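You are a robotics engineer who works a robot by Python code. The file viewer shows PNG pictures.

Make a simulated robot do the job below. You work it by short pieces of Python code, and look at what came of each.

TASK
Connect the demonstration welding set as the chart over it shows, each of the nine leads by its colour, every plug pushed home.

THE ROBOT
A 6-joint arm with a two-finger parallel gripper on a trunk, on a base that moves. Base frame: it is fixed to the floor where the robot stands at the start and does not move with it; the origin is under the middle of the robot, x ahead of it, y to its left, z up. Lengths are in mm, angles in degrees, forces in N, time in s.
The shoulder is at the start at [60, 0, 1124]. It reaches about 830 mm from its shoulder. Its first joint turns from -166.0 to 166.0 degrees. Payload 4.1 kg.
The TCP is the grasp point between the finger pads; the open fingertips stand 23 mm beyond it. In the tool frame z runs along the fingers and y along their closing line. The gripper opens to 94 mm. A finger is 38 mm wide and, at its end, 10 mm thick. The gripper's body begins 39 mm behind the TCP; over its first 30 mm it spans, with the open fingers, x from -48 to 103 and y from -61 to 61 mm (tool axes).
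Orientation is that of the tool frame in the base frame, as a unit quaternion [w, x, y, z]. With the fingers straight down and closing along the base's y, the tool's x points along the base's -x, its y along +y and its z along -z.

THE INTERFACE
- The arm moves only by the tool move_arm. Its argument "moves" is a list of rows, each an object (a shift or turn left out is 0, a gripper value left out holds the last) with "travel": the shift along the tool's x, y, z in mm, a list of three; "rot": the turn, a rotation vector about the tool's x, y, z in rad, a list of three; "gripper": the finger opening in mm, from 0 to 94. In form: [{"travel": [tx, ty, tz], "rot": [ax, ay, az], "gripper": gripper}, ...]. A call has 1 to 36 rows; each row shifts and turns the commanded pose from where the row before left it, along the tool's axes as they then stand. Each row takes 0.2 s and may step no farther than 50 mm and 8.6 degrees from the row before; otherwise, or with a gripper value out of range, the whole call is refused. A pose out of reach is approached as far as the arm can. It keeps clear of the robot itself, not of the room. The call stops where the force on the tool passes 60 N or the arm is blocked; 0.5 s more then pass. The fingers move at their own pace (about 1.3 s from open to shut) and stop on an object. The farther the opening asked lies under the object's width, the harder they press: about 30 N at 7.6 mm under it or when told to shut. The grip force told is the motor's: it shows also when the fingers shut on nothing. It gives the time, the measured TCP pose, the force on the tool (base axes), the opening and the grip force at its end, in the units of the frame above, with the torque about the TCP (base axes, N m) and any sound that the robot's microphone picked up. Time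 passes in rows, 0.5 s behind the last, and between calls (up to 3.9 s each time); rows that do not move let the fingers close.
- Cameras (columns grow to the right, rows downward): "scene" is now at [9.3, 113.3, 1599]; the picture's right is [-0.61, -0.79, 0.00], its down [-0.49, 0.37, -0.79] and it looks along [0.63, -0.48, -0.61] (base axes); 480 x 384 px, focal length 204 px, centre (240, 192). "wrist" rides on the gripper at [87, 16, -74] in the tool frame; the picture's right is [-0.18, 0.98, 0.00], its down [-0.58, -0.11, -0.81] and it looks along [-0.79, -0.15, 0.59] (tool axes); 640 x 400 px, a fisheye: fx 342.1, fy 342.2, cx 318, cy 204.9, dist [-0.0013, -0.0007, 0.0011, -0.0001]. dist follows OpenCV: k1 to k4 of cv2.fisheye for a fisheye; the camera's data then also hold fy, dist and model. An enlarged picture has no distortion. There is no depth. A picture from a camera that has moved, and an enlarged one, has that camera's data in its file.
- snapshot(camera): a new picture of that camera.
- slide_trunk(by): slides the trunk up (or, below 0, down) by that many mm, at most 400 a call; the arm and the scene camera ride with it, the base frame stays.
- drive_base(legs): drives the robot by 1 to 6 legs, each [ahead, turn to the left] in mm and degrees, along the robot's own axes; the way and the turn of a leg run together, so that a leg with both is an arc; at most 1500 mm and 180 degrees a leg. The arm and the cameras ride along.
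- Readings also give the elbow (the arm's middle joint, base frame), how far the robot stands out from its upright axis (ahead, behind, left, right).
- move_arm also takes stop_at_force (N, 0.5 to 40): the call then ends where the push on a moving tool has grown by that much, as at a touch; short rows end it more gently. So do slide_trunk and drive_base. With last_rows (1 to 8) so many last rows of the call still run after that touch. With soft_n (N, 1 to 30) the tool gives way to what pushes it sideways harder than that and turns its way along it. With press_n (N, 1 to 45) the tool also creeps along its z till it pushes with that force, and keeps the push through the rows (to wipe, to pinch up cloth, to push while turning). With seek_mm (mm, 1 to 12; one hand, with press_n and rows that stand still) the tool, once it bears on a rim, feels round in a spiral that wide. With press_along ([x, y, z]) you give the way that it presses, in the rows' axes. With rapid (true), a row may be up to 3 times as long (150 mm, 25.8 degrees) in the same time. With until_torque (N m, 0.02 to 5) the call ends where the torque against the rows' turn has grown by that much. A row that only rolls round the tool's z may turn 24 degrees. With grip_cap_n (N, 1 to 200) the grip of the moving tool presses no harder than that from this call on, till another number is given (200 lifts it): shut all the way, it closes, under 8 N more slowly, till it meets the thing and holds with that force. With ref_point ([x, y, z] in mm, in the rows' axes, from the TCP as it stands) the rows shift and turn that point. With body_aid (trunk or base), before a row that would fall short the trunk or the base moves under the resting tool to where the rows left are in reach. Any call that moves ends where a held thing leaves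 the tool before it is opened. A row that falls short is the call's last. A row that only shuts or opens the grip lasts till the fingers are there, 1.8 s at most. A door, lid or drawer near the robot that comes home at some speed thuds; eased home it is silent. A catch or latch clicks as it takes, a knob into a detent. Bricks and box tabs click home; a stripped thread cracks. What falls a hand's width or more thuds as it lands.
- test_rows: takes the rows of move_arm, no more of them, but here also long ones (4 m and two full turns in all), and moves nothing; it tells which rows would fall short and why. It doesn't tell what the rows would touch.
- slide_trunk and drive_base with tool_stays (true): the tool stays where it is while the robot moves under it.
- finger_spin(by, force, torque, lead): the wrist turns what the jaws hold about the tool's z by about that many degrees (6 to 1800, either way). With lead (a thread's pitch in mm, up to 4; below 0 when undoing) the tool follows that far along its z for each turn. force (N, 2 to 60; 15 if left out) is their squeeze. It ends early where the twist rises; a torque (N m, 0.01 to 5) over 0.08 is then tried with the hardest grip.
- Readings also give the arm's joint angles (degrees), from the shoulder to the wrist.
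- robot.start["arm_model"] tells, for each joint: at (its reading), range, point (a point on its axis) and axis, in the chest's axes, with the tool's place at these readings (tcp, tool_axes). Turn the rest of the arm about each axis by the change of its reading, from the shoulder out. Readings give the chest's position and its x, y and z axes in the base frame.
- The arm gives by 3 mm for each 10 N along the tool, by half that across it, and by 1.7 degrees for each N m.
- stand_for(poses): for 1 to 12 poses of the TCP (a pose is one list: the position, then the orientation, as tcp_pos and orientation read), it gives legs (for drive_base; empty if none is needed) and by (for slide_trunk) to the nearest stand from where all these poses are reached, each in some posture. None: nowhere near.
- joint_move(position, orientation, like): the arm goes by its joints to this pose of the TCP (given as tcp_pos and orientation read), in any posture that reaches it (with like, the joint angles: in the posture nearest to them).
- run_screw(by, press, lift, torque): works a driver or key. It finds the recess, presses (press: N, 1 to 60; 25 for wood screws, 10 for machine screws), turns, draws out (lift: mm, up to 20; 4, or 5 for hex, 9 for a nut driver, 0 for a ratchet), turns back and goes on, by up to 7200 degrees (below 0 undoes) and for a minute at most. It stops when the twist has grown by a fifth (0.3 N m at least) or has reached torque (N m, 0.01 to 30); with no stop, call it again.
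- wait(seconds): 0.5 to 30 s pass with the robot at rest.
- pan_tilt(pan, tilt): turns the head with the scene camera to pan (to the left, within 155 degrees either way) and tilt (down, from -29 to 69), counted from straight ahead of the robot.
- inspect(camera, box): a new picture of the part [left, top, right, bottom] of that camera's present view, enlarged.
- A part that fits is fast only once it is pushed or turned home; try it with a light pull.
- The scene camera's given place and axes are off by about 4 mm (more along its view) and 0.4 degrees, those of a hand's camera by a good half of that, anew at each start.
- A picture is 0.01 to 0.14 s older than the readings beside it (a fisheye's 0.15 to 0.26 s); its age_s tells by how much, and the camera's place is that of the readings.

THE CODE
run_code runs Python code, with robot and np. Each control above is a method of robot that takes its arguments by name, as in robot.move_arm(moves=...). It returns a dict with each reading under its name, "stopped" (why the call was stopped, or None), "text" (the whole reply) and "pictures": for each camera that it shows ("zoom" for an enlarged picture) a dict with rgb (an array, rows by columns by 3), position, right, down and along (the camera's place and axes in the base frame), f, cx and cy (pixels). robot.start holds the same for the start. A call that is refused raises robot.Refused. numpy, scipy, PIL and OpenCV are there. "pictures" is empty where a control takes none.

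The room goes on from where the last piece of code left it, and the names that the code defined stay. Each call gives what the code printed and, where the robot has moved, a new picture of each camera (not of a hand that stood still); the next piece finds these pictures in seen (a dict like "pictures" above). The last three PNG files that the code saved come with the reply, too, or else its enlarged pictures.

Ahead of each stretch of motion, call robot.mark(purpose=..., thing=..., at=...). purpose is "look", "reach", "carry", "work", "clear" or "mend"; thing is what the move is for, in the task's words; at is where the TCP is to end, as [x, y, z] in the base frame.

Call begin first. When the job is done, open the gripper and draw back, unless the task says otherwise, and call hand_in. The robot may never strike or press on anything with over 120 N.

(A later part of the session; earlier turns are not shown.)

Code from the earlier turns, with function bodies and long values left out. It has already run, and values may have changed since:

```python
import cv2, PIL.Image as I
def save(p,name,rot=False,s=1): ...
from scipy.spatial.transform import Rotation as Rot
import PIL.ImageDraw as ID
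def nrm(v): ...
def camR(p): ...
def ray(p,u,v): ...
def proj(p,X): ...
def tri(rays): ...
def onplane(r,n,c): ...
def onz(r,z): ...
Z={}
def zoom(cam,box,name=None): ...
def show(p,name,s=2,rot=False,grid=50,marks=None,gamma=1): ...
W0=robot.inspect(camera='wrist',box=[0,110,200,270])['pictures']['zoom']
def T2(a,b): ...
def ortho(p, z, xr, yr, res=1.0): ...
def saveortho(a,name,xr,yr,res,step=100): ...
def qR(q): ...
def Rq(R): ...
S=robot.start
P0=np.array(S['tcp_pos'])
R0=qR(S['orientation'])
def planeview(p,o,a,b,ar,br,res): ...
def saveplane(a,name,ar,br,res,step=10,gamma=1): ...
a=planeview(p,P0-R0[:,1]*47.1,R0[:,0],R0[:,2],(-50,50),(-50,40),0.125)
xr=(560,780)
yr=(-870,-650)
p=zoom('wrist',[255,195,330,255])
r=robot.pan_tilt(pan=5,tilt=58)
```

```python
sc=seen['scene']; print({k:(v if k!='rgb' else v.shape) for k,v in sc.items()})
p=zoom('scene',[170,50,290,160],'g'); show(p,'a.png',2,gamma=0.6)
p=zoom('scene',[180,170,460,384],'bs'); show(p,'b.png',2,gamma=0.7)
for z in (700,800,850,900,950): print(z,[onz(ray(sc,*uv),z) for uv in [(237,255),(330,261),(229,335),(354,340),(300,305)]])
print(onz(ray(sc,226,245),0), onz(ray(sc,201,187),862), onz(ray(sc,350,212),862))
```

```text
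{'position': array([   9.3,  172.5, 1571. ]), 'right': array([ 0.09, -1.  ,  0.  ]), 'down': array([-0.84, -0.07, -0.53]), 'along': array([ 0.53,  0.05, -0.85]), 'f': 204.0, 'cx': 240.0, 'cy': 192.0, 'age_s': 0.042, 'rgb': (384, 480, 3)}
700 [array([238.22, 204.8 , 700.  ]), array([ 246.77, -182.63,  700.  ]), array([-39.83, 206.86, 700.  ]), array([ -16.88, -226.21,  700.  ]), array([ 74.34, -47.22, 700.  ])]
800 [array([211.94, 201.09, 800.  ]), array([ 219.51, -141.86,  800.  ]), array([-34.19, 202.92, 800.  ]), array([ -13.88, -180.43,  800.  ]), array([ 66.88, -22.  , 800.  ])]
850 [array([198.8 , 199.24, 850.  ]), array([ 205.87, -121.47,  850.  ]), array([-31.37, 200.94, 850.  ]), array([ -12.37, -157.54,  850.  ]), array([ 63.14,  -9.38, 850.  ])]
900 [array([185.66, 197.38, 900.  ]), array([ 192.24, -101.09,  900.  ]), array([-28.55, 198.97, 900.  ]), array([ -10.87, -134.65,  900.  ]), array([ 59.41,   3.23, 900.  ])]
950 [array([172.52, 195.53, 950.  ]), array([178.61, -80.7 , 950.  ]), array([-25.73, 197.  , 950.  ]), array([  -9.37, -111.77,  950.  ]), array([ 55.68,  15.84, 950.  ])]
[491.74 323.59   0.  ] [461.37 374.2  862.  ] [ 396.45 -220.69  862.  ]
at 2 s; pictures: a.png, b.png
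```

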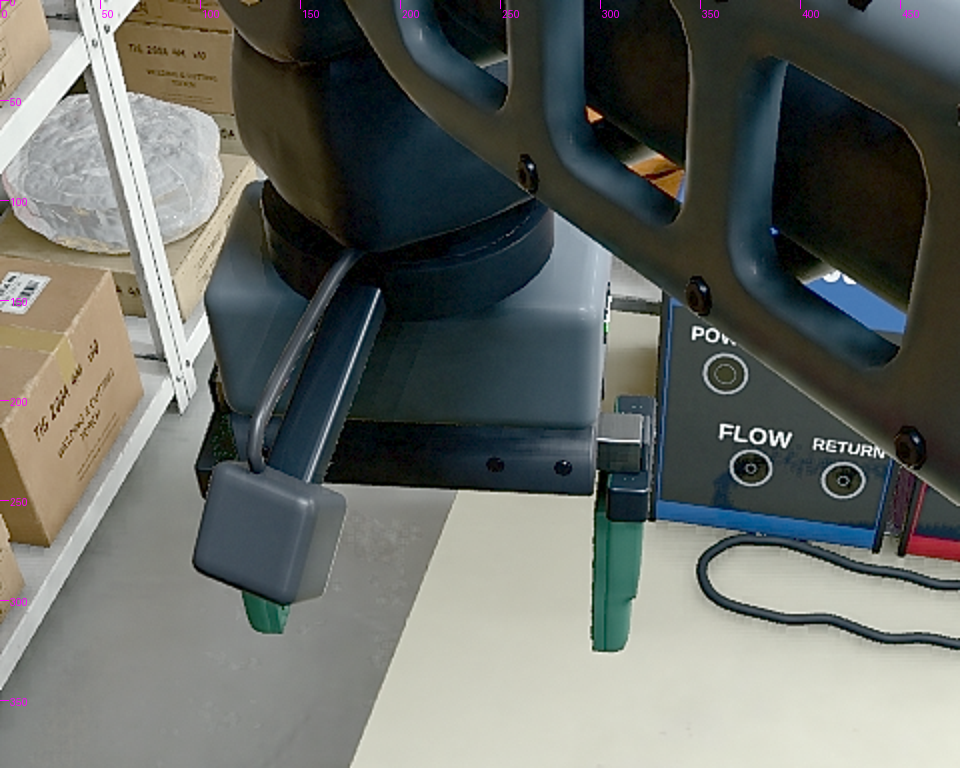

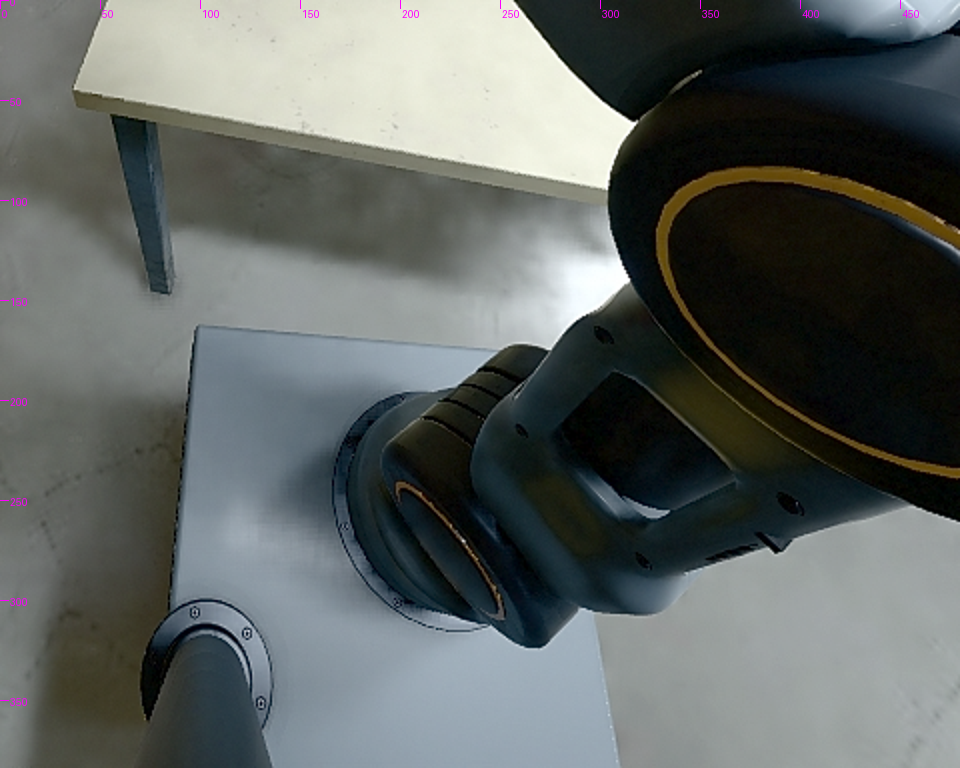

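```python
def intool(X,P=P0,R=R0): return R.T@(X-P)
g=Z['g']
for nm,uv in dict(h_toprear=(205,298),h_botrear=(226,406),h_topfar=(250,183),rail_top=(214,410),rail_bot=(195,470),rail_far=(216,360)).items():
    print(nm,[intool(onplane(ray(g,uv[0]/2,uv[1]/2),[0,1,0],233.9+y)) for y in (57,60,63)])
for nm,uv in dict(h_toprear_R=(595,318),h_botrear_R=(592,425),rail_bot_R=(592,492),tip=(595,650),tipout=(626,650),fing_out=(640,520),fing_out2=(634,600),carr=(655,490),cam1=(195,560),cam2=(290,600),cam3=(345,500),cam4=(325,595),cam5=(220,465)).items():
    print(nm,[intool(onplane(ray(g,uv[0]/2,uv[1]/2),[1,0,0],349.3-x)) for x in (19,25,35,48,85,103)])
# with wrist cam: edges of rail and housing
w=robot.start['pictures']['wrist']
for nm,uv in dict(rail_front=(318,255),rail_back=(318,322),railL=(118,268),railR=(505,238),railL2=(108,335),railR2=(518,318)).items():
    print(nm,[intool(onplane(ray(w,*uv),[1,0,0],349.3-x)) for x in (20,25,30,35,48)])
```

```text
h_toprear [array([  2.01,  57.15, -72.68]), array([ -6.56,  60.13, -67.17]), array([-15.12,  63.12, -61.67])]
h_botrear [array([  4.03,  57.08, -42.37]), array([ -4.49,  60.07, -36.1 ]), array([-13.  ,  63.06, -29.82])]
h_topfar [array([-55.56,  57.14, -71.01]), array([-65.59,  60.13, -65.46]), array([-75.61,  63.12, -59.92])]
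rail_top [array([ 14.09,  57.1 , -48.34]), array([  5.83,  60.08, -42.22]), array([ -2.43,  63.07, -36.1 ])]
rail_bot [array([ 38.1,  57.1, -47.8]), array([ 30.45,  60.08, -41.66]), array([ 22.8 ,  63.07, -35.53])]
rail_far [array([  3.96,  57.11, -56.32]), array([ -4.56,  60.1 , -50.4 ]), array([-13.07,  63.09, -44.48])]
h_toprear_R [array([ 19.  , -44.67, -83.81]), array([ 25.  , -44.97, -87.66]), array([ 35.  , -45.47, -94.08]), array([  48.  ,  -46.12, -102.44]), array([  85.  ,  -47.99, -126.2 ]), array([ 103.  ,  -48.89, -137.77])]
h_botrear_R [array([ 19.  , -44.75, -53.92]), array([ 25.  , -45.05, -58.33]), array([ 35.  , -45.55, -65.68]), array([ 48.  , -46.2 , -75.25]), array([  85.  ,  -48.06, -102.46]), array([ 103.  ,  -48.96, -115.7 ])]
rail_bot_R [array([ 19.  , -45.32, -32.89]), array([ 25.  , -45.61, -37.7 ]), array([ 35.  , -46.1 , -45.71]), array([ 48.  , -46.72, -56.12]), array([ 85.  , -48.51, -85.76]), array([ 103.  ,  -49.38, -100.18])]
tip [array([ 19.  , -47.84,  25.63]), array([ 25.  , -48.09,  19.73]), array([ 35.  , -48.49,   9.89]), array([ 48.  , -49.02,  -2.89]), array([ 85.  , -50.51, -39.27]), array([103.  , -51.24, -56.97])]
tipout [array([ 19.  , -57.34,  24.81]), array([ 25.  , -57.41,  18.92]), array([ 35.  , -57.52,   9.11]), array([ 48.  , -57.66,  -3.64]), array([ 85.  , -58.06, -39.92]), array([103.  , -58.25, -57.58])]
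fing_out [array([ 19.  , -58.89, -24.47]), array([ 25.  , -58.92, -29.43]), array([ 35.  , -58.98, -37.71]), array([ 48.  , -59.06, -48.46]), array([ 85.  , -59.29, -79.07]), array([103.  , -59.39, -93.96])]
fing_out2 [array([ 19.  , -58.74,   4.6 ]), array([ 25.  , -58.78,  -0.9 ]), array([ 35.  , -58.85, -10.08]), array([ 48.  , -58.93, -22.01]), array([ 85.  , -59.17, -55.97]), array([103.  , -59.29, -72.49])]
carr [array([ 19.  , -62.38, -34.75]), array([ 25.  , -62.35, -39.52]), array([ 35.  , -62.3 , -47.48]), array([ 48.  , -62.24, -57.81]), array([ 85.  , -62.06, -87.24]), array([ 103.  ,  -61.97, -101.55])]
cam1 [array([19.  , 71.37, -0.36]), array([25.  , 68.9 , -5.78]), array([ 35.  ,  64.78, -14.8 ]), array([ 48.  ,  59.43, -26.53]), array([ 85.  ,  44.19, -59.92]), array([103.  ,  36.78, -76.16])]
cam2 [array([19.  , 45.03, 13.  ]), array([25.  , 43.05,  7.33]), array([35.  , 39.76, -2.11]), array([ 48.  ,  35.47, -14.38]), array([ 85.  ,  23.27, -49.31]), array([103.  ,  17.33, -66.3 ])]
cam3 [array([ 19.  ,  23.58, -25.33]), array([ 25.  ,  22.01, -30.28]), array([ 35.  ,  19.38, -38.52]), array([ 48.  ,  15.96, -49.24]), array([ 85.  ,   6.23, -79.75]), array([103.  ,   1.5 , -94.59])]
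cam4 [array([19.  , 33.95, 10.13]), array([25.  , 32.18,  4.52]), array([35.  , 29.22, -4.83]), array([ 48.  ,  25.39, -16.99]), array([ 85.  ,  14.46, -51.58]), array([103.  ,   9.15, -68.41])]
cam5 [array([ 19.  ,  57.13, -34.62]), array([ 25.  ,  54.93, -39.4 ]), array([ 35.  ,  51.25, -47.35]), array([ 48.  ,  46.48, -57.7 ]), array([ 85.  ,  32.88, -87.14]), array([ 103.  ,   26.27, -101.46])]
rail_front [array([ 20.  ,   3.83, -38.14]), array([ 25.  ,   4.77, -40.82]), array([ 30.  ,   5.71, -43.5 ]), array([ 35.  ,   6.65, -46.19]), array([ 48.  ,   9.09, -53.16])]
rail_back [array([ 20.  ,   3.88, -53.7 ]), array([ 25.  ,   4.82, -55.21]), array([ 30.  ,   5.76, -56.72]), array([ 35.  ,   6.69, -58.24]), array([ 48.  ,   9.12, -62.18])]
railL [array([ 20.  , -53.49, -38.85]), array([ 25.  , -48.25, -41.48]), array([ 30.  , -43.01, -44.1 ]), array([ 35.  , -37.76, -46.73]), array([ 48.  , -24.13, -53.57])]
railR [array([ 20.  ,  46.61, -39.09]), array([ 25.  ,  44.33, -41.7 ]), array([ 30.  ,  42.06, -44.31]), array([ 35.  ,  39.79, -46.92]), array([ 48.  ,  33.89, -53.71])]
railL2 [array([ 20.  , -50.95, -58.53]), array([ 25.  , -45.9 , -59.69]), array([ 30.  , -40.84, -60.84]), array([ 35.  , -35.79, -61.99]), array([ 48.  , -22.66, -64.98])]
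railR2 [array([ 20.  ,  44.79, -57.79]), array([ 25.  ,  42.66, -59.  ]), array([ 30.  ,  40.52, -60.2 ]), array([ 35.  ,  38.39, -61.41]), array([ 48.  ,  32.83, -64.55])]
at 2 s; pictures: none, as the robot has not moved
```

```python
b=Z['bs']
circ=[(333,490),(345,440),(375,405),(415,392),(338,540),(358,582),(395,615),(450,631),(490,626)]
for z in (750,800,850,880,900,930,963):
    Pp=np.array([onz(ray(b,u/2,v/2),z)[:2] for u,v in circ])
    A=np.c_[2*Pp,np.ones(len(Pp))]; s=np.linalg.lstsq(A,(Pp**2).sum(1),rcond=None)[0]
    print(z,s[:2],np.sqrt(s[2]+s[0]**2+s[1]**2),[onz(ray(b,u/2,v/2),z)[:2] for u,v in [(197,326),(490,349),(170,600),(597,615),(620,765)]])
show(robot.start['pictures']['scene'],'a.png',2,gamma=0.7)
p=zoom('scene',[200,240,400,384]); show(p,'b.png',2,gamma=0.7)
```

```text
750 [ 66.64 -58.48] 106.56748235032522 [array([225.06, 201.21]), array([ 227.85, -134.05]), array([-36.69, 203.06]), array([ -13.5 , -203.93]), array([-120.49, -201.63])]
800 [ 63.15 -44.41] 100.0773798929363 [array([211.92, 199.46]), array([ 214.54, -115.38]), array([-33.89, 201.2 ]), array([ -12.11, -181.01]), array([-112.58, -178.84])]
850 [ 59.66 -30.34] 93.58727743554748 [array([198.78, 197.71]), array([201.23, -96.71]), array([-31.09, 199.34]), array([ -10.72, -158.08]), array([-104.68, -156.06])]
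880 [ 57.56 -21.9 ] 89.69321596111413 [array([190.9 , 196.66]), array([193.25, -85.51]), array([-29.41, 198.22]), array([  -9.89, -144.33]), array([ -99.94, -142.39])]
900 [ 56.17 -16.28] 87.09717497815859 [array([185.64, 195.96]), array([187.92, -78.04]), array([-28.29, 197.48]), array([  -9.33, -135.16]), array([ -96.77, -133.27])]
930 [54.07 -7.84] 83.2031135037253 [array([177.76, 194.92]), array([179.94, -66.84]), array([-26.6 , 196.36]), array([  -8.5, -121.4]), array([ -92.03, -119.6 ])]
963 [51.77  1.45] 78.91964588184862 [array([169.08, 193.76]), array([171.15, -54.52]), array([-24.76, 195.13]), array([  -7.59, -106.27]), array([ -86.81, -104.56])]
at 2 s; pictures: a.png, b.png
```

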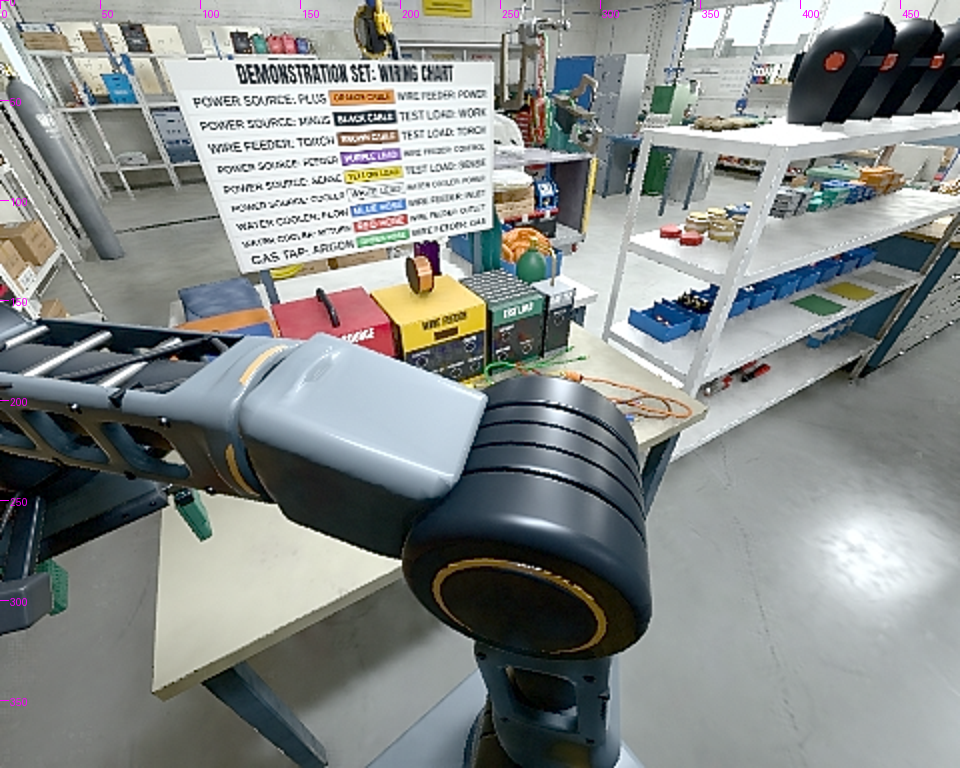

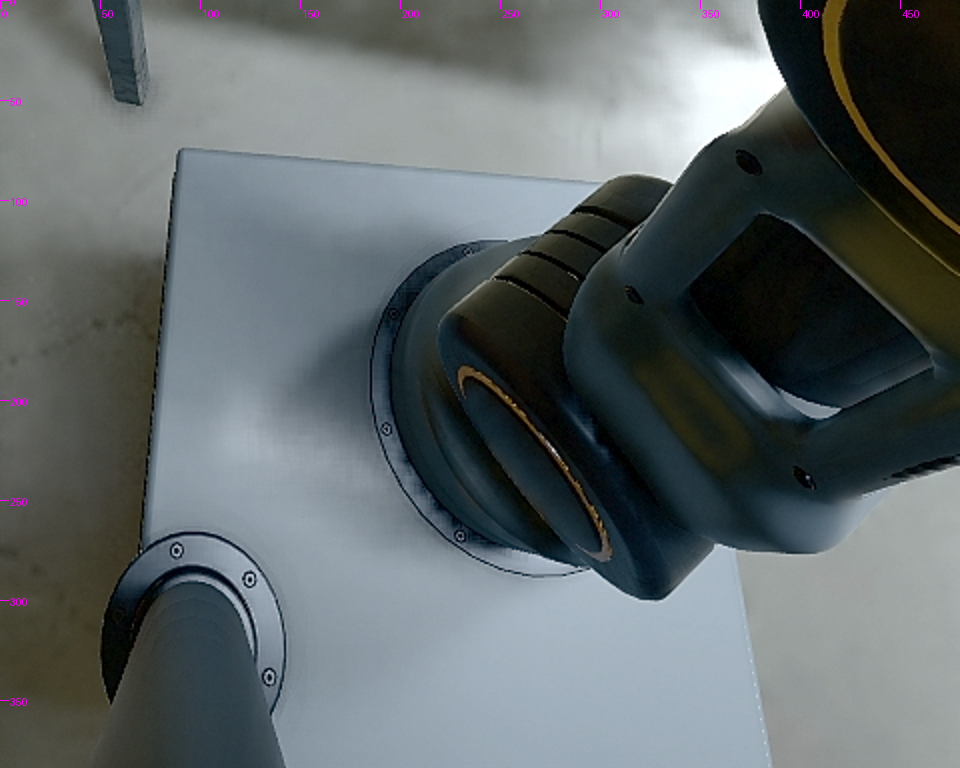

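```python
print([onz(ray(sc,*uv),0)[:2] for uv in [(80,300),(150,172),(25,384)]])
robot.mark(purpose='look',thing='floor beside the robot',at=[349,234,1281])
r=robot.pan_tilt(pan=-112,tilt=48)
AM=robot.start['arm_model']
```

```text
[array([  28.31, 1269.73]), array([1140.37, 1143.38]), array([-407.45, 1370.36])]
at 4 s; pictures: scene, wrist
```

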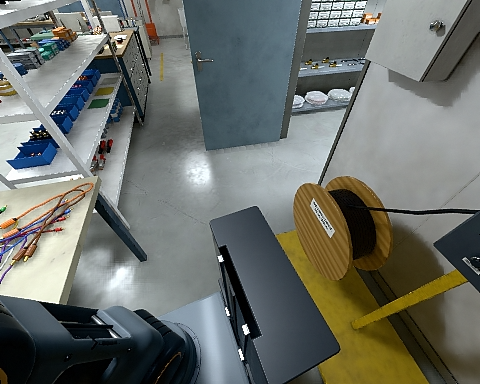

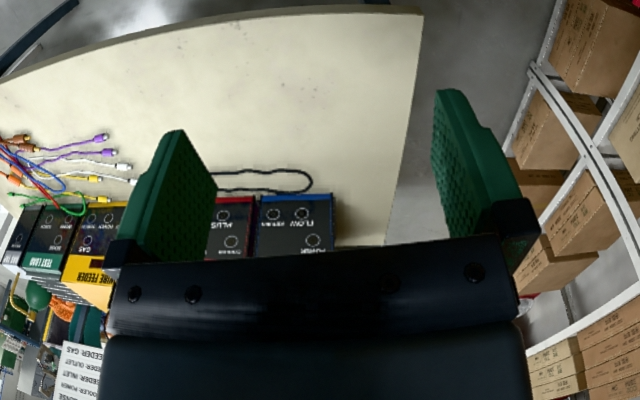

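```python
sc=seen['scene']; print({k:(v if k!='rgb' else v.shape) for k,v in sc.items()})
for z in (900,1000,1100,1150,1200,1250): print(z,[onz(ray(sc,*uv),z)[:2] for uv in [(210,222),(258,207),(340,350),(268,384)]])
print('plate',[onz(ray(sc,*uv),963)[:2] for uv in [(220,293),(160,316),(247,384)]])
print('floor',[onz(ray(sc,*uv),0)[:2] for uv in [(143,260),(278,235),(296,232),(325,384),(355,325),(205,150)]])
for z in (300,600,800): print('drum',z,[onz(ray(sc,*uv),z)[:2] for uv in [(294,205),(310,183),(335,280)]])
p=zoom('scene',[0,165,120,285],'pile'); show(p,'a.png',2.2)
p=zoom('scene',[130,190,370,384]); show(p,'b.png',2,gamma=0.6)
xr=(280,700);yr=(-920,-380)
saveortho(ortho(Z['pile'],872,xr,yr,0.5),'c.png',xr,yr,0.5,50)
```

```text
{'position': array([ -89.8,   92.8, 1583.9]), 'right': array([-0.93,  0.37, -0.  ]), 'down': array([ 0.28,  0.69, -0.67]), 'along': array([-0.25, -0.62, -0.74]), 'f': 204.0, 'cx': 240.0, 'cy': 192.0, 'age_s': 0.024, 'rgb': (384, 480, 3)}
900 [array([-149.03, -372.62]), array([-358.48, -369.16]), array([-354.81,  146.14]), array([-147.16,  133.21])]
1000 [array([-140.37, -304.57]), array([-319.2 , -301.61]), array([-316.06,  138.34]), array([-138.77,  127.3 ])]
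1100 [array([-131.71, -236.51]), array([-279.91, -234.06]), array([-277.31,  130.54]), array([-130.38,  121.39])]
1150 [array([-127.38, -202.49]), array([-260.27, -200.29]), array([-257.93,  126.64]), array([-126.19,  118.44])]
1200 [array([-123.05, -168.46]), array([-240.62, -166.51]), array([-238.56,  122.74]), array([-122.  ,  115.48])]
1250 [array([-118.72, -134.43]), array([-220.98, -132.74]), array([-219.18,  118.84]), array([-117.8 ,  112.53])]
plate [array([-102.14,  -89.02]), array([ 62.85, -94.62]), array([-98.71, 112.04])]
floor [array([ 374.7 , -837.45]), array([-741.78, -630.96]), array([-904.59, -597.6 ]), array([-521.51,  307.16]), array([-883.56,  148.39]), array([ -478.  , -2064.14])]
drum 300 [array([-869.92, -684.76]), array([-1133.26,  -844.03]), array([-788.53,  -90.64])]
drum 600 [array([-687.63, -503.07]), array([-889.44, -625.13]), array([-625.26,  -47.78])]
drum 800 [array([-566.11, -381.95]), array([-726.9 , -479.19]), array([-516.42,  -19.2 ])]
at 4 s; pictures: a.png, b.png, c.png
```

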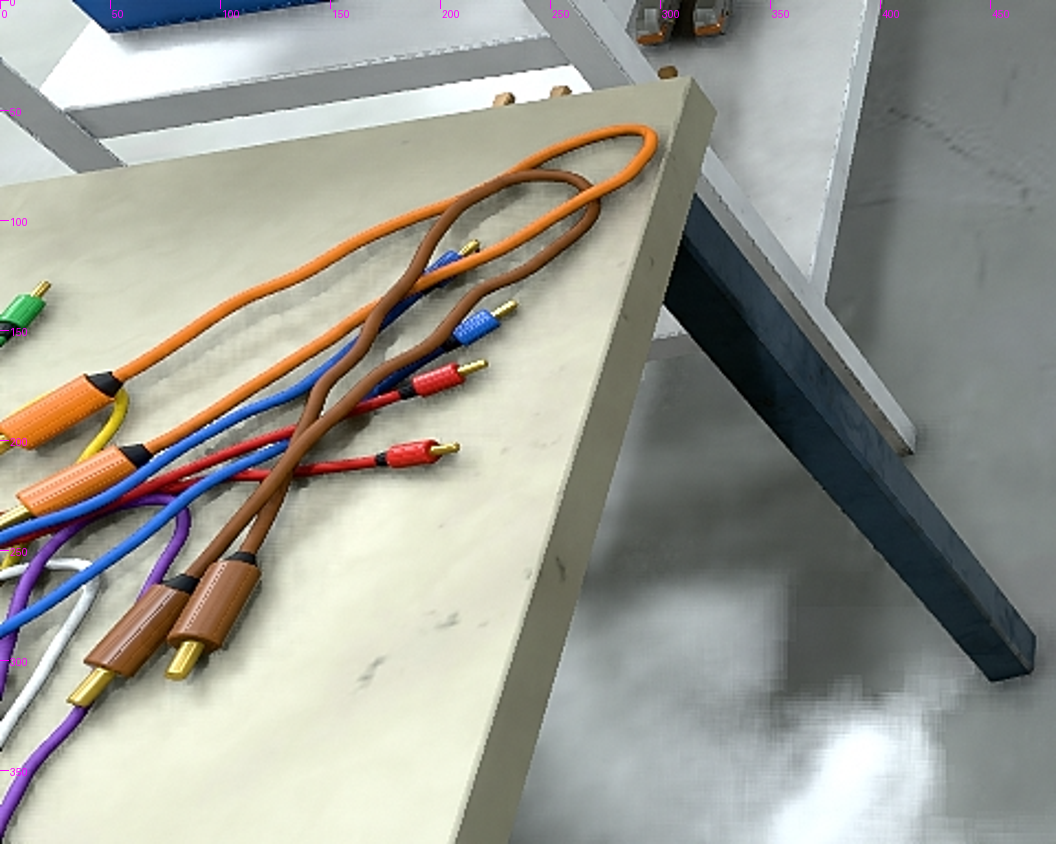

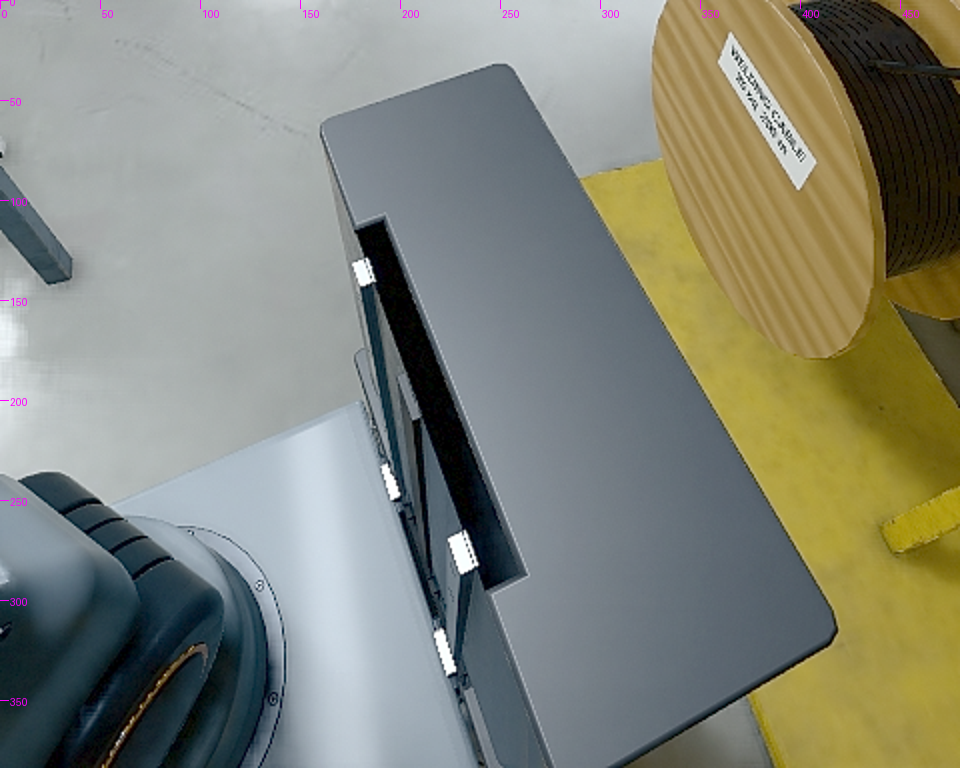

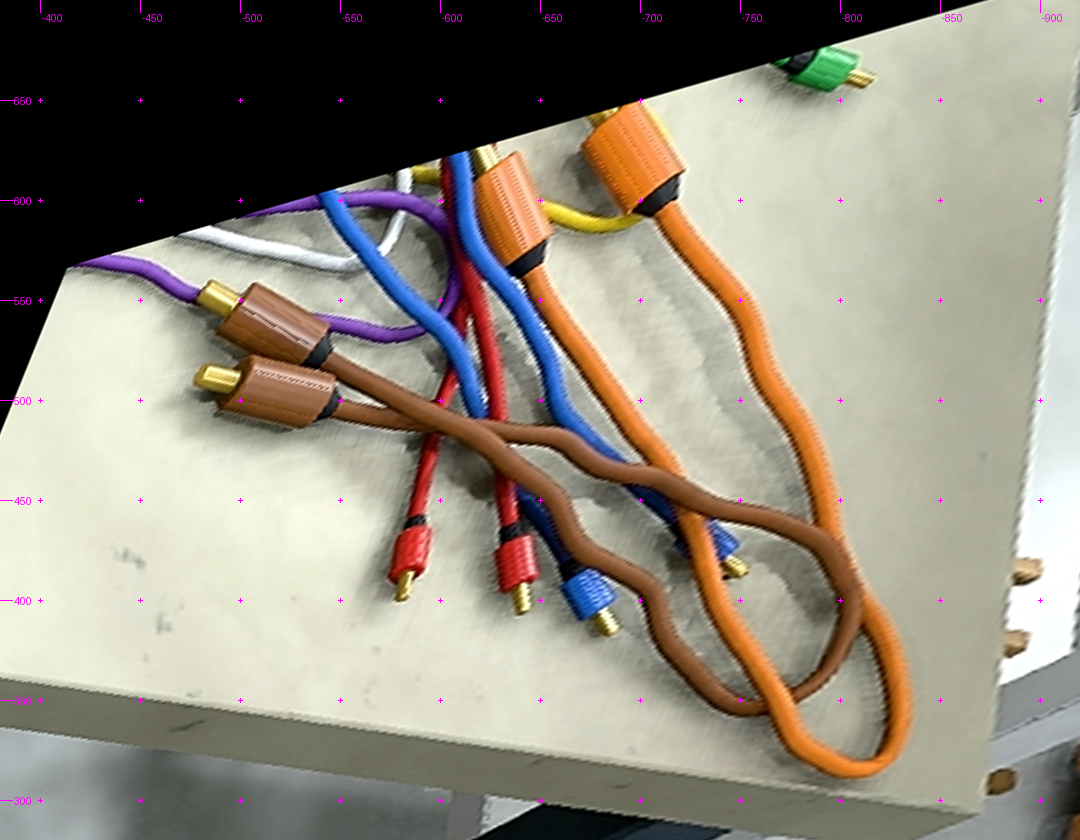

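```python
robot.mark(purpose='look',thing='platform and base clearance',at=[349,234,1281])
r=robot.pan_tilt(pan=75,tilt=69)
sc=robot.snapshot(camera='scene')['pictures']['scene']; print({k:(v if k!='rgb' else v.shape) for k,v in sc.items()})
uv=proj(sc,np.array([[170,195,963.],[170,195,863],[170,195,300],[0,195,963],[0,195,863]])); print(uv)
u,v=uv[0]
p=zoom('scene',[max(0,u-110),max(0,v-50),min(480,u+50),min(384,v+78)],'pl'); show(p,'a.png',2,gamma=0.6)
```

```text
{'position': array([ -45.5,  221.1, 1559.1]), 'right': array([ 0.97, -0.26,  0.  ]), 'down': array([-0.24, -0.9 , -0.36]), 'along': array([ 0.09,  0.35, -0.93]), 'f': 204.0, 'cx': 240.0, 'cy': 192.0, 'age_s': 0.023, 'rgb': (384, 480, 3)}
[[317.39 259.64]
 [306.45 261.3 ]
 [277.01 265.75]
 [258.77 276.72]
 [256.05 275.94]]
at 7 s; pictures: scene, wrist, a.png
```

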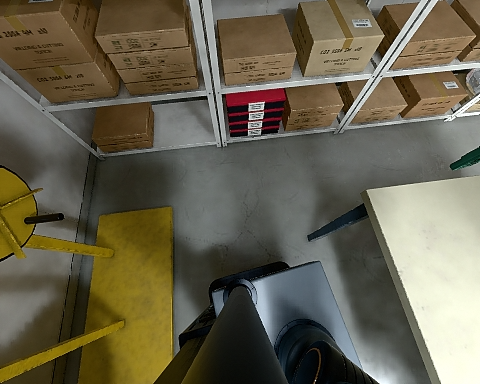

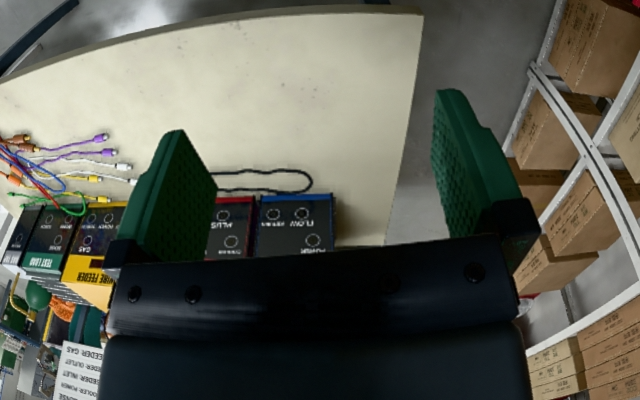

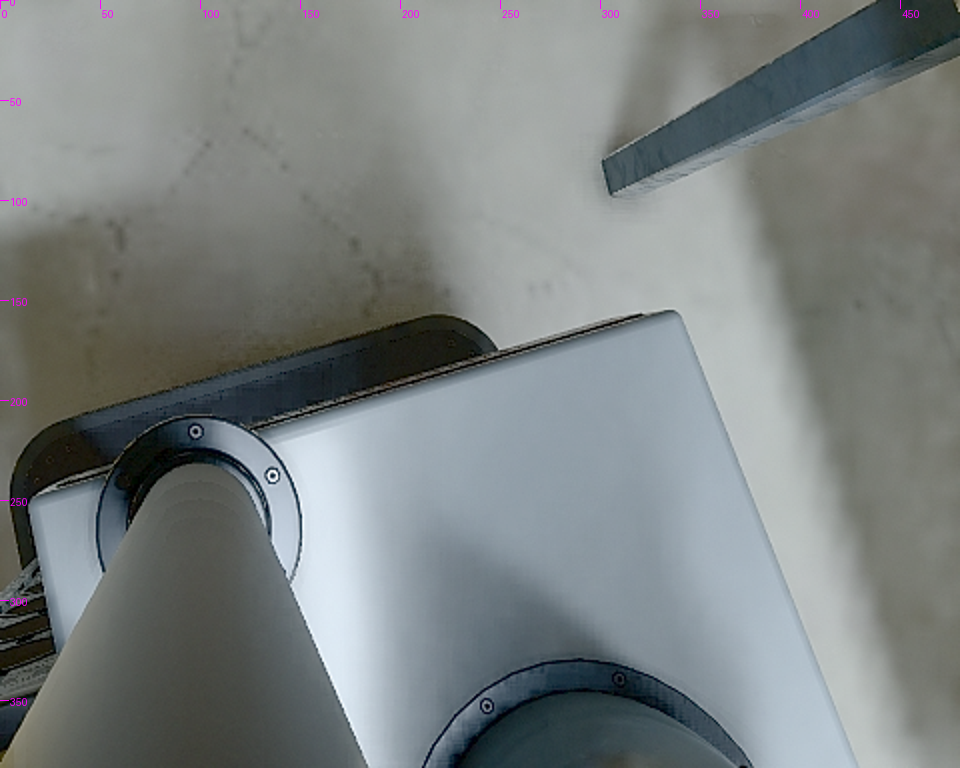

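```python
p=zoom('scene',[280,250,330,285],'pl'); show(p,'a.png',2,gamma=0.6,marks=proj(p,np.array([[174,191,z] for z in (963,913,863,813,763)],float)))
p=Z['pl']
print(p['f'])
```

```text
1958.8
at 7 s; pictures: a.png
```

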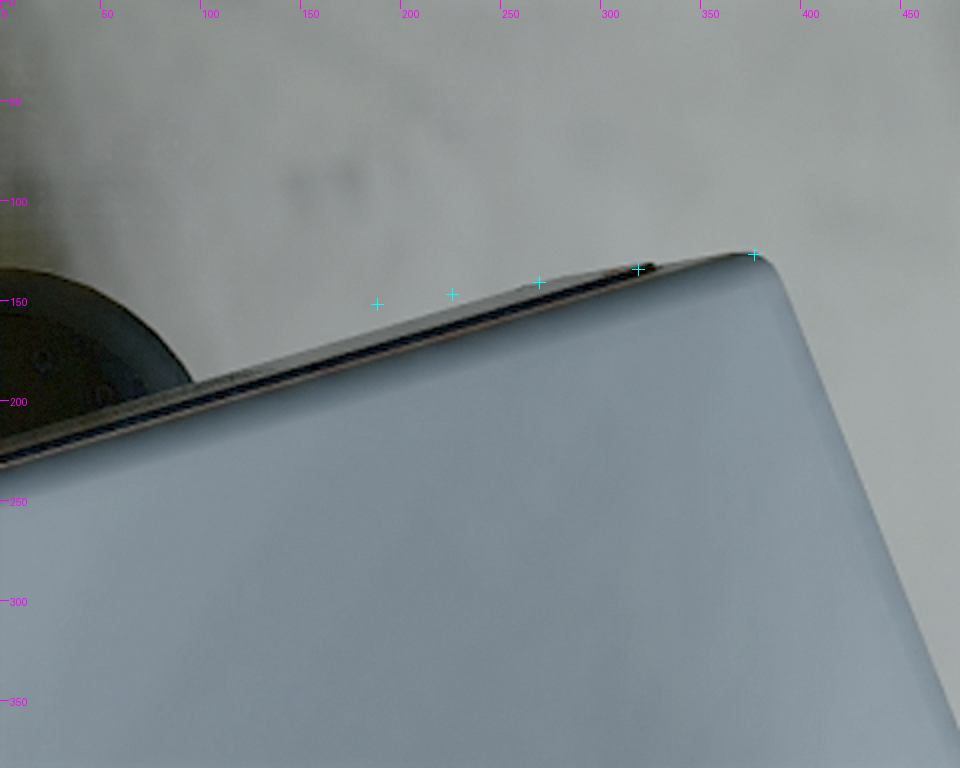

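```python
b=Z['bs']
for z in (855,862,870):
    A=onz(ray(b,75/2,91/2),z);B=onz(ray(b,605/2,189/2),z);C=onz(ray(Z['pile'],690/2.2,78/2.2),z);D=onz(ray(Z['pile'],456/2.2,840/2.2),z)
    E=onz(ray(sc,364,190),z); F=onz(ray(sc,428,384),z)
    print(z,A[:2],B[:2],C[:2],D[:2],E[:2],F[:2],np.degrees(np.arctan2(A[0]-C[0],A[1]-C[1])))
p=zoom('wrist',[390,0,460,50],'wc'); show(p,'a.png',1.2)
print(tri([ray(Z['pile'],690/2.2,78/2.2),ray(Z['s2'],902/2,368/2)]))
# arm model
PT=np.array(AM['point']);AX=np.array(AM['axis']);AT=np.array(AM['at']);RG=np.array(AM['range']);JI=[0,1,3,4,5,6]
def fk(q):
    R=np.eye(3);t=np.zeros(3);pts=[]
    for i in JI:
        pts.append(R@PT[i]+t)
        Ri=Rot.from_rotvec(nrm(AX[i])*np.radians(q[i]-AT[i])).as_matrix()
        t=R@(PT[i]-Ri@PT[i])+t; R=R@Ri
    return R@np.array(AM['tcp'])+t,R@np.array(AM['tool_axes']).T,pts
from scipy.optimize import least_squares
def ik(P,R,q0,chest=None,CR=np.eye(3)):
    Pc=CR.T@(np.array(P)-chest);Rc=CR.T@R
    def f(x):
        q=np.zeros(7);q[JI]=x;p,r,_=fk(q)
        return np.r_[p-Pc,200*Rot.from_matrix(r@Rc.T).as_rotvec()]
    lo,hi=RG[JI,0],RG[JI,1]
    s=least_squares(f,np.clip(np.array(q0,float)[JI],lo+.1,hi-.1),bounds=(lo,hi))
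    q=np.zeros(7);q[JI]=s.x;return q,np.linalg.norm(s.fun)
def Rtool(head,tilt,roll=0):
    # head: heading of the plug's pin; tilt: fingers lean toward the pin
    Rb=np.array([[-1,0,0],[0,1,0],[0,0,-1.]])
    return (Rot.from_euler('z',head,degrees=True)*Rot.from_euler('x',roll,degrees=True)*Rot.from_euler('y',-tilt,degrees=True)).as_matrix()@Rb
print(Rtool(0,20))
for e in (2,10,20,30):
    q=AT.copy();q[3]=e;print(e,np.linalg.norm(fk(q)[2][4]-PT[1]))
```

```text
855 [468.54 373.04] [ 388.82 -246.6 ] [ 303.38 -891.37] [ 378.45 -345.54] [472.59 374.66] [ 373.65 -185.24] 7.44211536736319
862 [464.05 371.08] [ 385.11 -242.5 ] [ 299.6  -881.92] [ 373.95 -341.33] [467.44 373.13] [ 369.48 -181.2 ] 7.477037428902656
870 [458.92 368.84] [ 380.87 -237.82] [ 295.29 -871.12] [ 368.81 -336.52] [461.55 371.39] [ 364.72 -176.58] 7.517728430716993
(array([ 265.86, -798.9 ,  927.83]), [3.497912107715172, 3.497912107715275])
[[-0.94  0.    0.34]
 [ 0.    1.    0.  ]
 [-0.34  0.   -0.94]]
2 650.1525327517393
10 652.8349323343157
20 651.7215742472969
30 645.6553100277429
at 7 s; pictures: a.png
```

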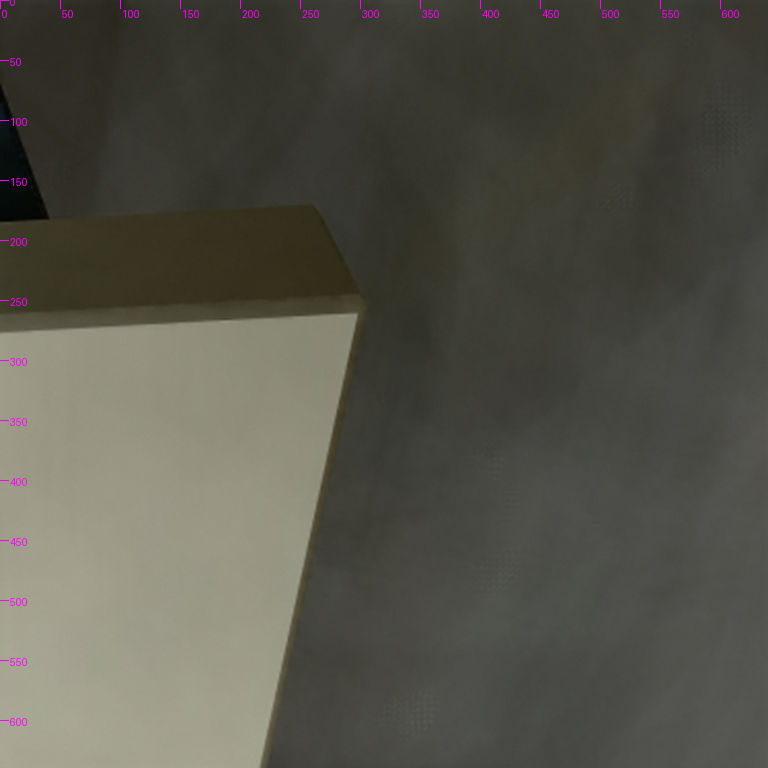

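```python
robot.mark(purpose='reach',thing='welding set',at=[560,-5,1281])
r=robot.drive_base(legs=[[0,-60.6],[127,0],[148,53]])
print(r['text'])
r=robot.pan_tilt(pan=-22,tilt=55)
```

```text
clock: 13.4
tcp_pos: [558.6, -7.7, 1282.1]
orientation: [0.0, 0.068, 0.998, 0.001]
ft_force: [-0.3, 0.0, 1.3]
torque: [0.0, -0.03, -0.01]
width: 94.2
finger_force: 0.0
joint angles: [-38.8, -0.4, 0.0, 92.8, 0.0, 87.6, 38.8]
elbow: [270.6, -180.5, 1437.3]
trunk travel left (down, up): [-554.0, 36.0]
robot x, y, heading: [181.8, -191.9, -8.1]
stands out: [402.0, 255.0, 294.0, 268.0]
chest position: [181.2, -190.9, 1124.1]
chest axes: [[0.9907, -0.1357, 0.0002], [0.1357, 0.9907, 0.0], [-0.0002, 0.0, 1.0]]
head pan, tilt: [75.1, 68.7]
at 16 s; pictures: scene, wrist
```

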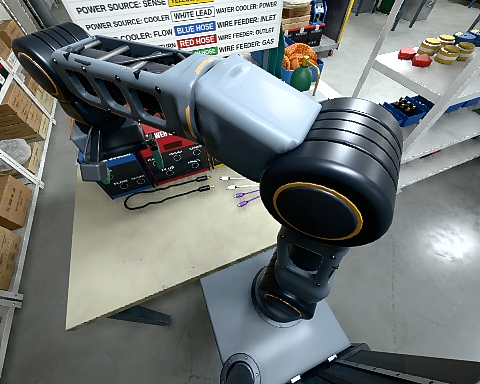

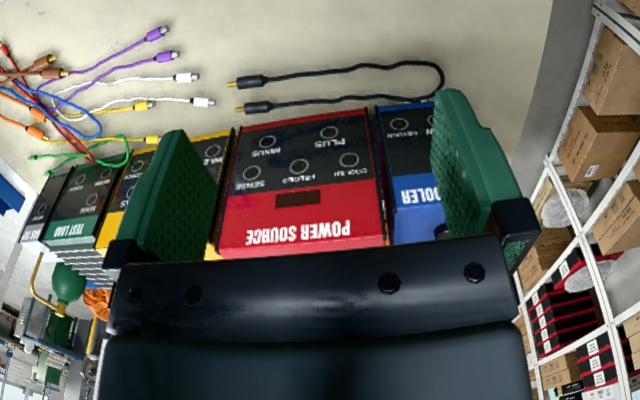

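```python
YAW=-7.6
def frame():
    global N,SS,UP
    N=np.array([np.cos(np.radians(YAW)),np.sin(np.radians(YAW)),0]);SS=np.array([-N[1],N[0],0]);UP=np.array([0,0,1.])
frame()
def W(a,s,z): return a*N+s*SS+z*UP
def Tb(X): X=np.array(X); return np.array([X@N,X@SS,X[2]])
cur=r
print(cur['tcp_pos'],cur['orientation'])
w=seen['wrist']; w1=w
ar=(-300,760);br=(-1130,-830)
ims=[]
for p in (robot.start['pictures']['wrist'],w,seen['scene']):
    ims.append(np.array(saveplane(planeview(p,W(842,0,0),-SS,-UP,ar,br,0.9),None,ar,br,0.9,50,0.7)))
I.fromarray(np.vstack(ims)).save('a.png')
p=zoom('wrist',[200,40,400,240],'w2'); show(p,'b.png',1.5,rot=True,gamma=0.7)
p=zoom('scene',[100,130,280,240],'s3'); show(p,'c.png',2,gamma=0.7)
```

```text
[558.8, -7.6, 1282.0] [0.0, 0.068, 0.998, 0.001]
at 16 s; pictures: a.png, b.png, c.png
```

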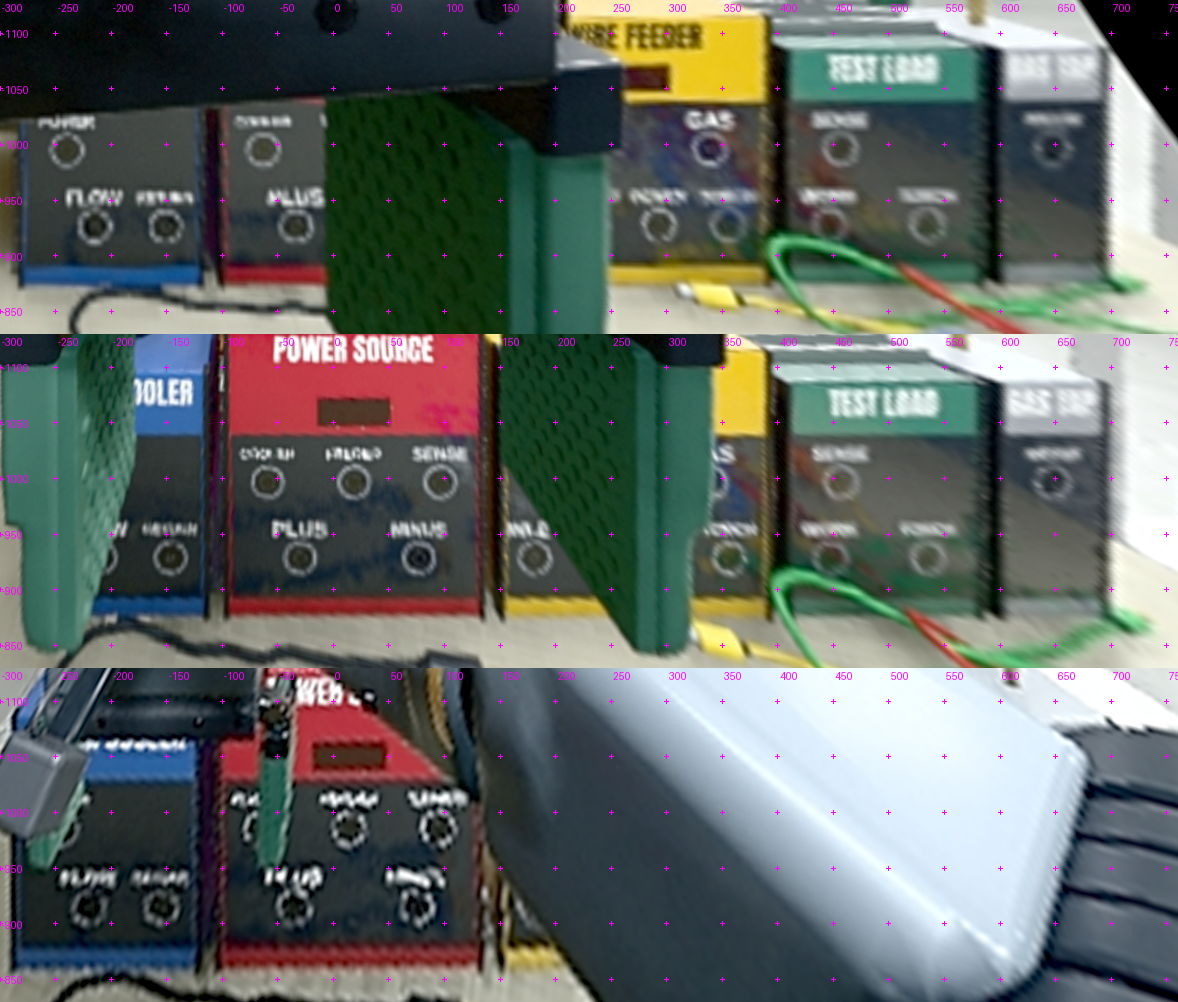

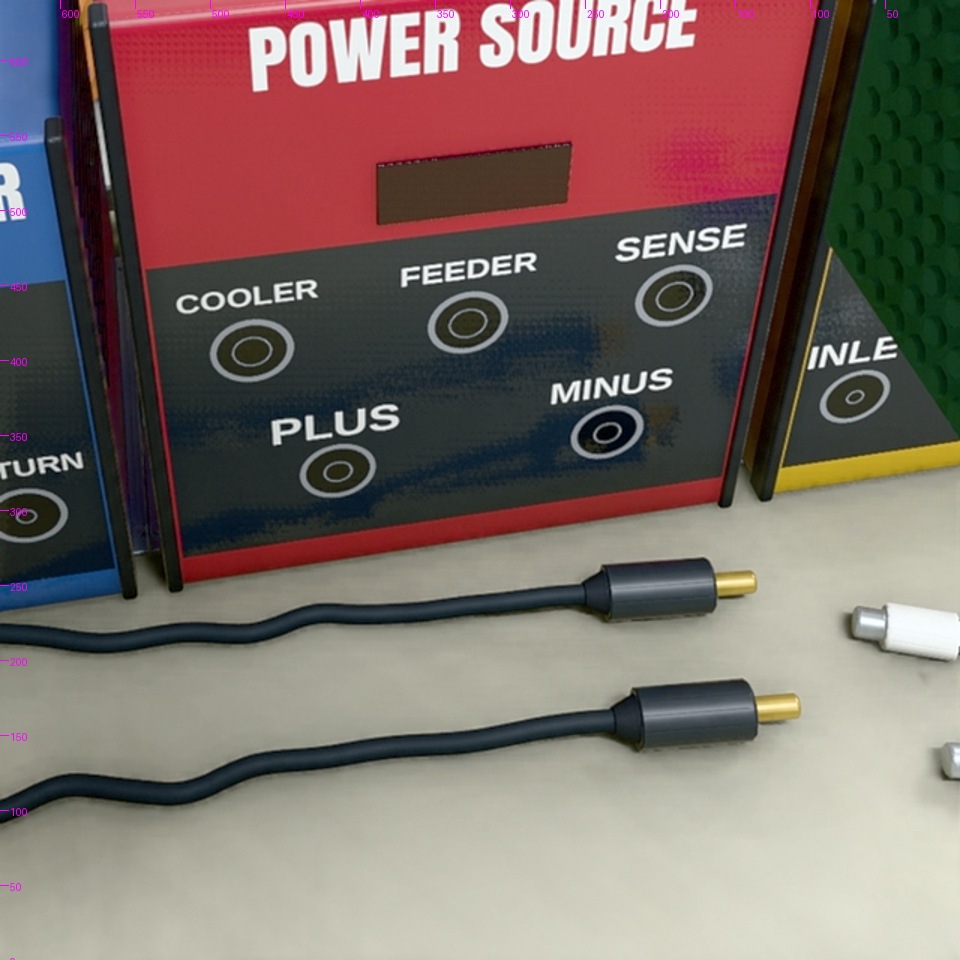

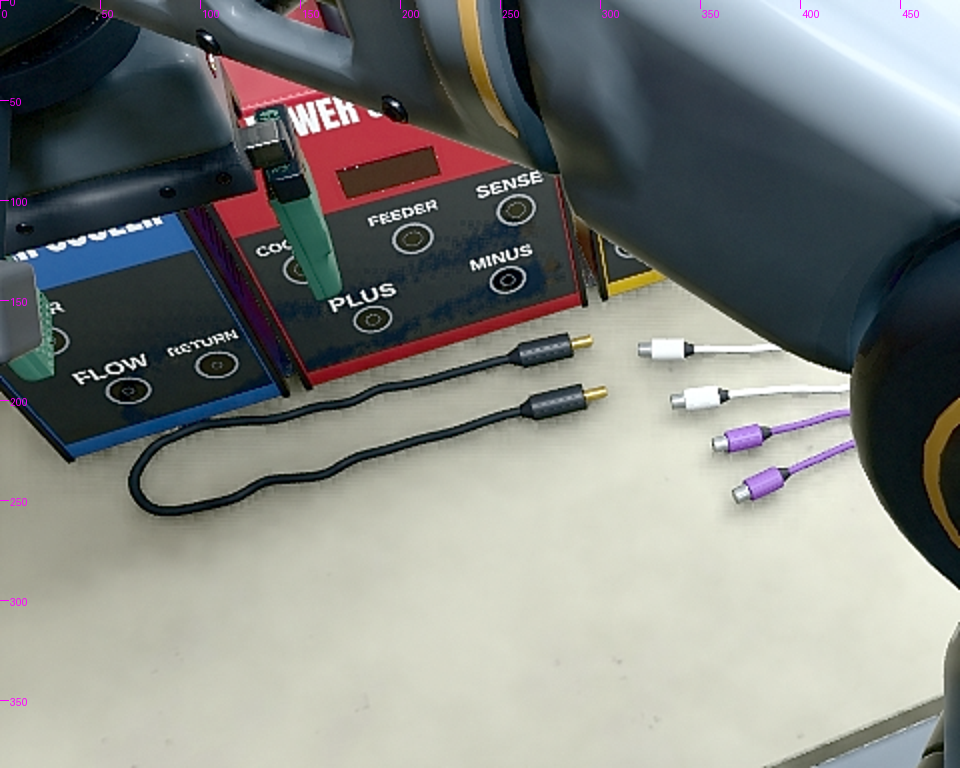

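```python
SOCK={'c_power':(240,996),'c_flow':(214,928),'c_return':(149,928),'p_cooler':(62,996),'p_feeder':(-18,996),'p_sense':(-96,996),'p_plus':(32,928),'p_minus':(-77,928),
'f_inlet':(-181,928),'f_outlet':(-237,928),'f_power':(-293,928),'f_torch':(-356,928),'f_control':(-195,996),'f_gas':(-338,996),'t_sense':(-456,996),'t_work':(-446,928),'t_torch':(-534,928),'g_argon':(-647,996)}
AP=842.
SK={k:W(AP,*v) for k,v in SOCK.items()}
CAL={'wrist':np.zeros(6),'scene':np.zeros(6)}
def cal(p,cam,c=None):
    c=CAL[cam] if c is None else c
    R=camR(p);R2=R@Rot.from_rotvec(np.radians(c[3:])).as_matrix()
    q=dict(p);q['position']=np.array(p['position'])+R@c[:3];q['right'],q['down'],q['along']=R2.T
    return q
def meta(p): return {k:v for k,v in p.items() if k!='rgb'}
def ringtpl(res,ro=15.9,ri=13.2,half=19):
    g=np.arange(-half,half+1e-6,res);r=np.hypot(*np.meshgrid(g,g))
    t=np.clip((ro-r)/0.6+.5,0,1)*np.clip((r-ri)/0.6+.5,0,1); m=((r>10.5)&(r<18.5))
    return t.astype(np.float32),m.astype(np.float32)
def findring(p,cam,X,search=12,res=0.25):
    pc=cal(p,cam);h=19+search
    a=planeview(pc,X,-SS,-UP,(-h,h+1e-6),(-h,h+1e-6),res)
    g=cv2.cvtColor(a,cv2.COLOR_RGB2GRAY).astype(np.float32)
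    t,m=ringtpl(res)
    c=cv2.matchTemplate(g,t,cv2.TM_CCOEFF_NORMED,mask=m); c=np.nan_to_num(c,nan=0,posinf=0,neginf=0)
    j,i=np.unravel_index(np.argmax(c),c.shape)
    di=dj=0
    if 0<i<c.shape[1]-1 and 0<j<c.shape[0]-1:
        di=.5*(c[j,i-1]-c[j,i+1])/(c[j,i-1]-2*c[j,i]+c[j,i+1]);dj=.5*(c[j-1,i]-c[j+1,i])/(c[j-1,i]-2*c[j,i]+c[j+1,i])
    Y=X-SS*((i+di)*res-search)-UP*((j+dj)*res-search)
    return proj(pc,Y),float(c[j,i]),Y,a
def zoomat(cam,X,half,base=None):
    # enlarged picture round a 3D point; half: half size in mm
    b=cal(base if base is not None else robot.snapshot(camera=cam)['pictures'][cam],cam)
    H,Wd=(400,640) if cam=='wrist' else (384,480)
    u,v=proj(b,X);d=np.linalg.norm(X-b['position'])
    if (X-b['position'])@b['along']<=0 or not(3<u<Wd-3 and 3<v<H-3): return None
    pts=proj(b,np.array([X+half*e for e in np.r_[np.eye(3),-np.eye(3)]]))
    hp=max(np.abs(pts-[u,v]).max(),30 if cam=='wrist' else 24)
    box=[max(0,u-hp),max(0,v-hp),min(Wd,u+hp),min(H,v+hp)]
    return zoom(cam,box)
OBS=[];VIEW=[0]
def addobs(p,cam,k,view,thr=0.72,search=12,wt=1):
    uv,c,Y,a=findring(p,cam,SK[k],search)
    if c>thr: OBS.append(dict(p=meta(p),cam=cam,k=k,uv=uv,view=view,c=c,wt=wt))
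    return c,Y,a
def survey(cam,keys=None,search=12,thr=0.72,verbose=True):
    VIEW[0]+=1;b=robot.snapshot(camera=cam)['pictures'][cam];out={}
    for k in keys or SK:
        p=zoomat(cam,SK[k],22+search,b)
        if p is None: continue
        c,Y,a=addobs(p,cam,k,VIEW[0],thr,search)
        if c>thr: out[k]=(round(c,2),np.round(Tb(Y)-Tb(SK[k]),1)[1:].tolist())
    if verbose: print(cam,out)
    return out
for k in SK:
    for nm,p,cam,vw,wt in (('w0raw',robot.start['pictures']['wrist'],'wrist',-1,.4),('W0',W0,'wrist',-1,1),('s1',Z['s1'],'scene',-2,1),('g',Z['g'],'scene',-3,1)):
        c,Y,a=addobs(p,cam,k,vw,0.72,22,wt)
        if c>0.72: print(k,nm,round(c,2),Tb(Y))
survey('wrist');survey('scene',search=18)
```

```text
c_power g 0.73 [842.   242.18 985.04]
c_flow g 0.78 [842.   216.66 915.  ]
c_return g 0.78 [842.   151.83 915.59]
f_power s1 0.8 [ 842.   -297.18  911.49]
f_torch s1 0.78 [ 842.   -361.09  911.48]
f_control s1 0.76 [ 842.   -198.92  982.11]
f_gas s1 0.76 [ 842.   -343.74  982.06]
t_sense s1 0.79 [ 842.   -463.54  981.98]
t_work s1 0.75 [ 842.   -454.07  911.39]
t_torch s1 0.8 [ 842.   -544.05  911.48]
g_argon s1 0.79 [ 842.   -658.5   981.79]
wrist {}
scene {'c_flow': (0.77, [6.1, -13.3]), 'c_return': (0.77, [6.2, -13.1]), 'p_feeder': (0.75, [3.7, -10.1]), 'p_sense': (0.74, [1.9, -9.8]), 'p_plus': (0.74, [3.6, -12.8]), 'p_minus': (0.74, [2.7, -12.5])}
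at 16 s; pictures: 072_zoom.png, 073_zoom.png, 074_zoom.png
```

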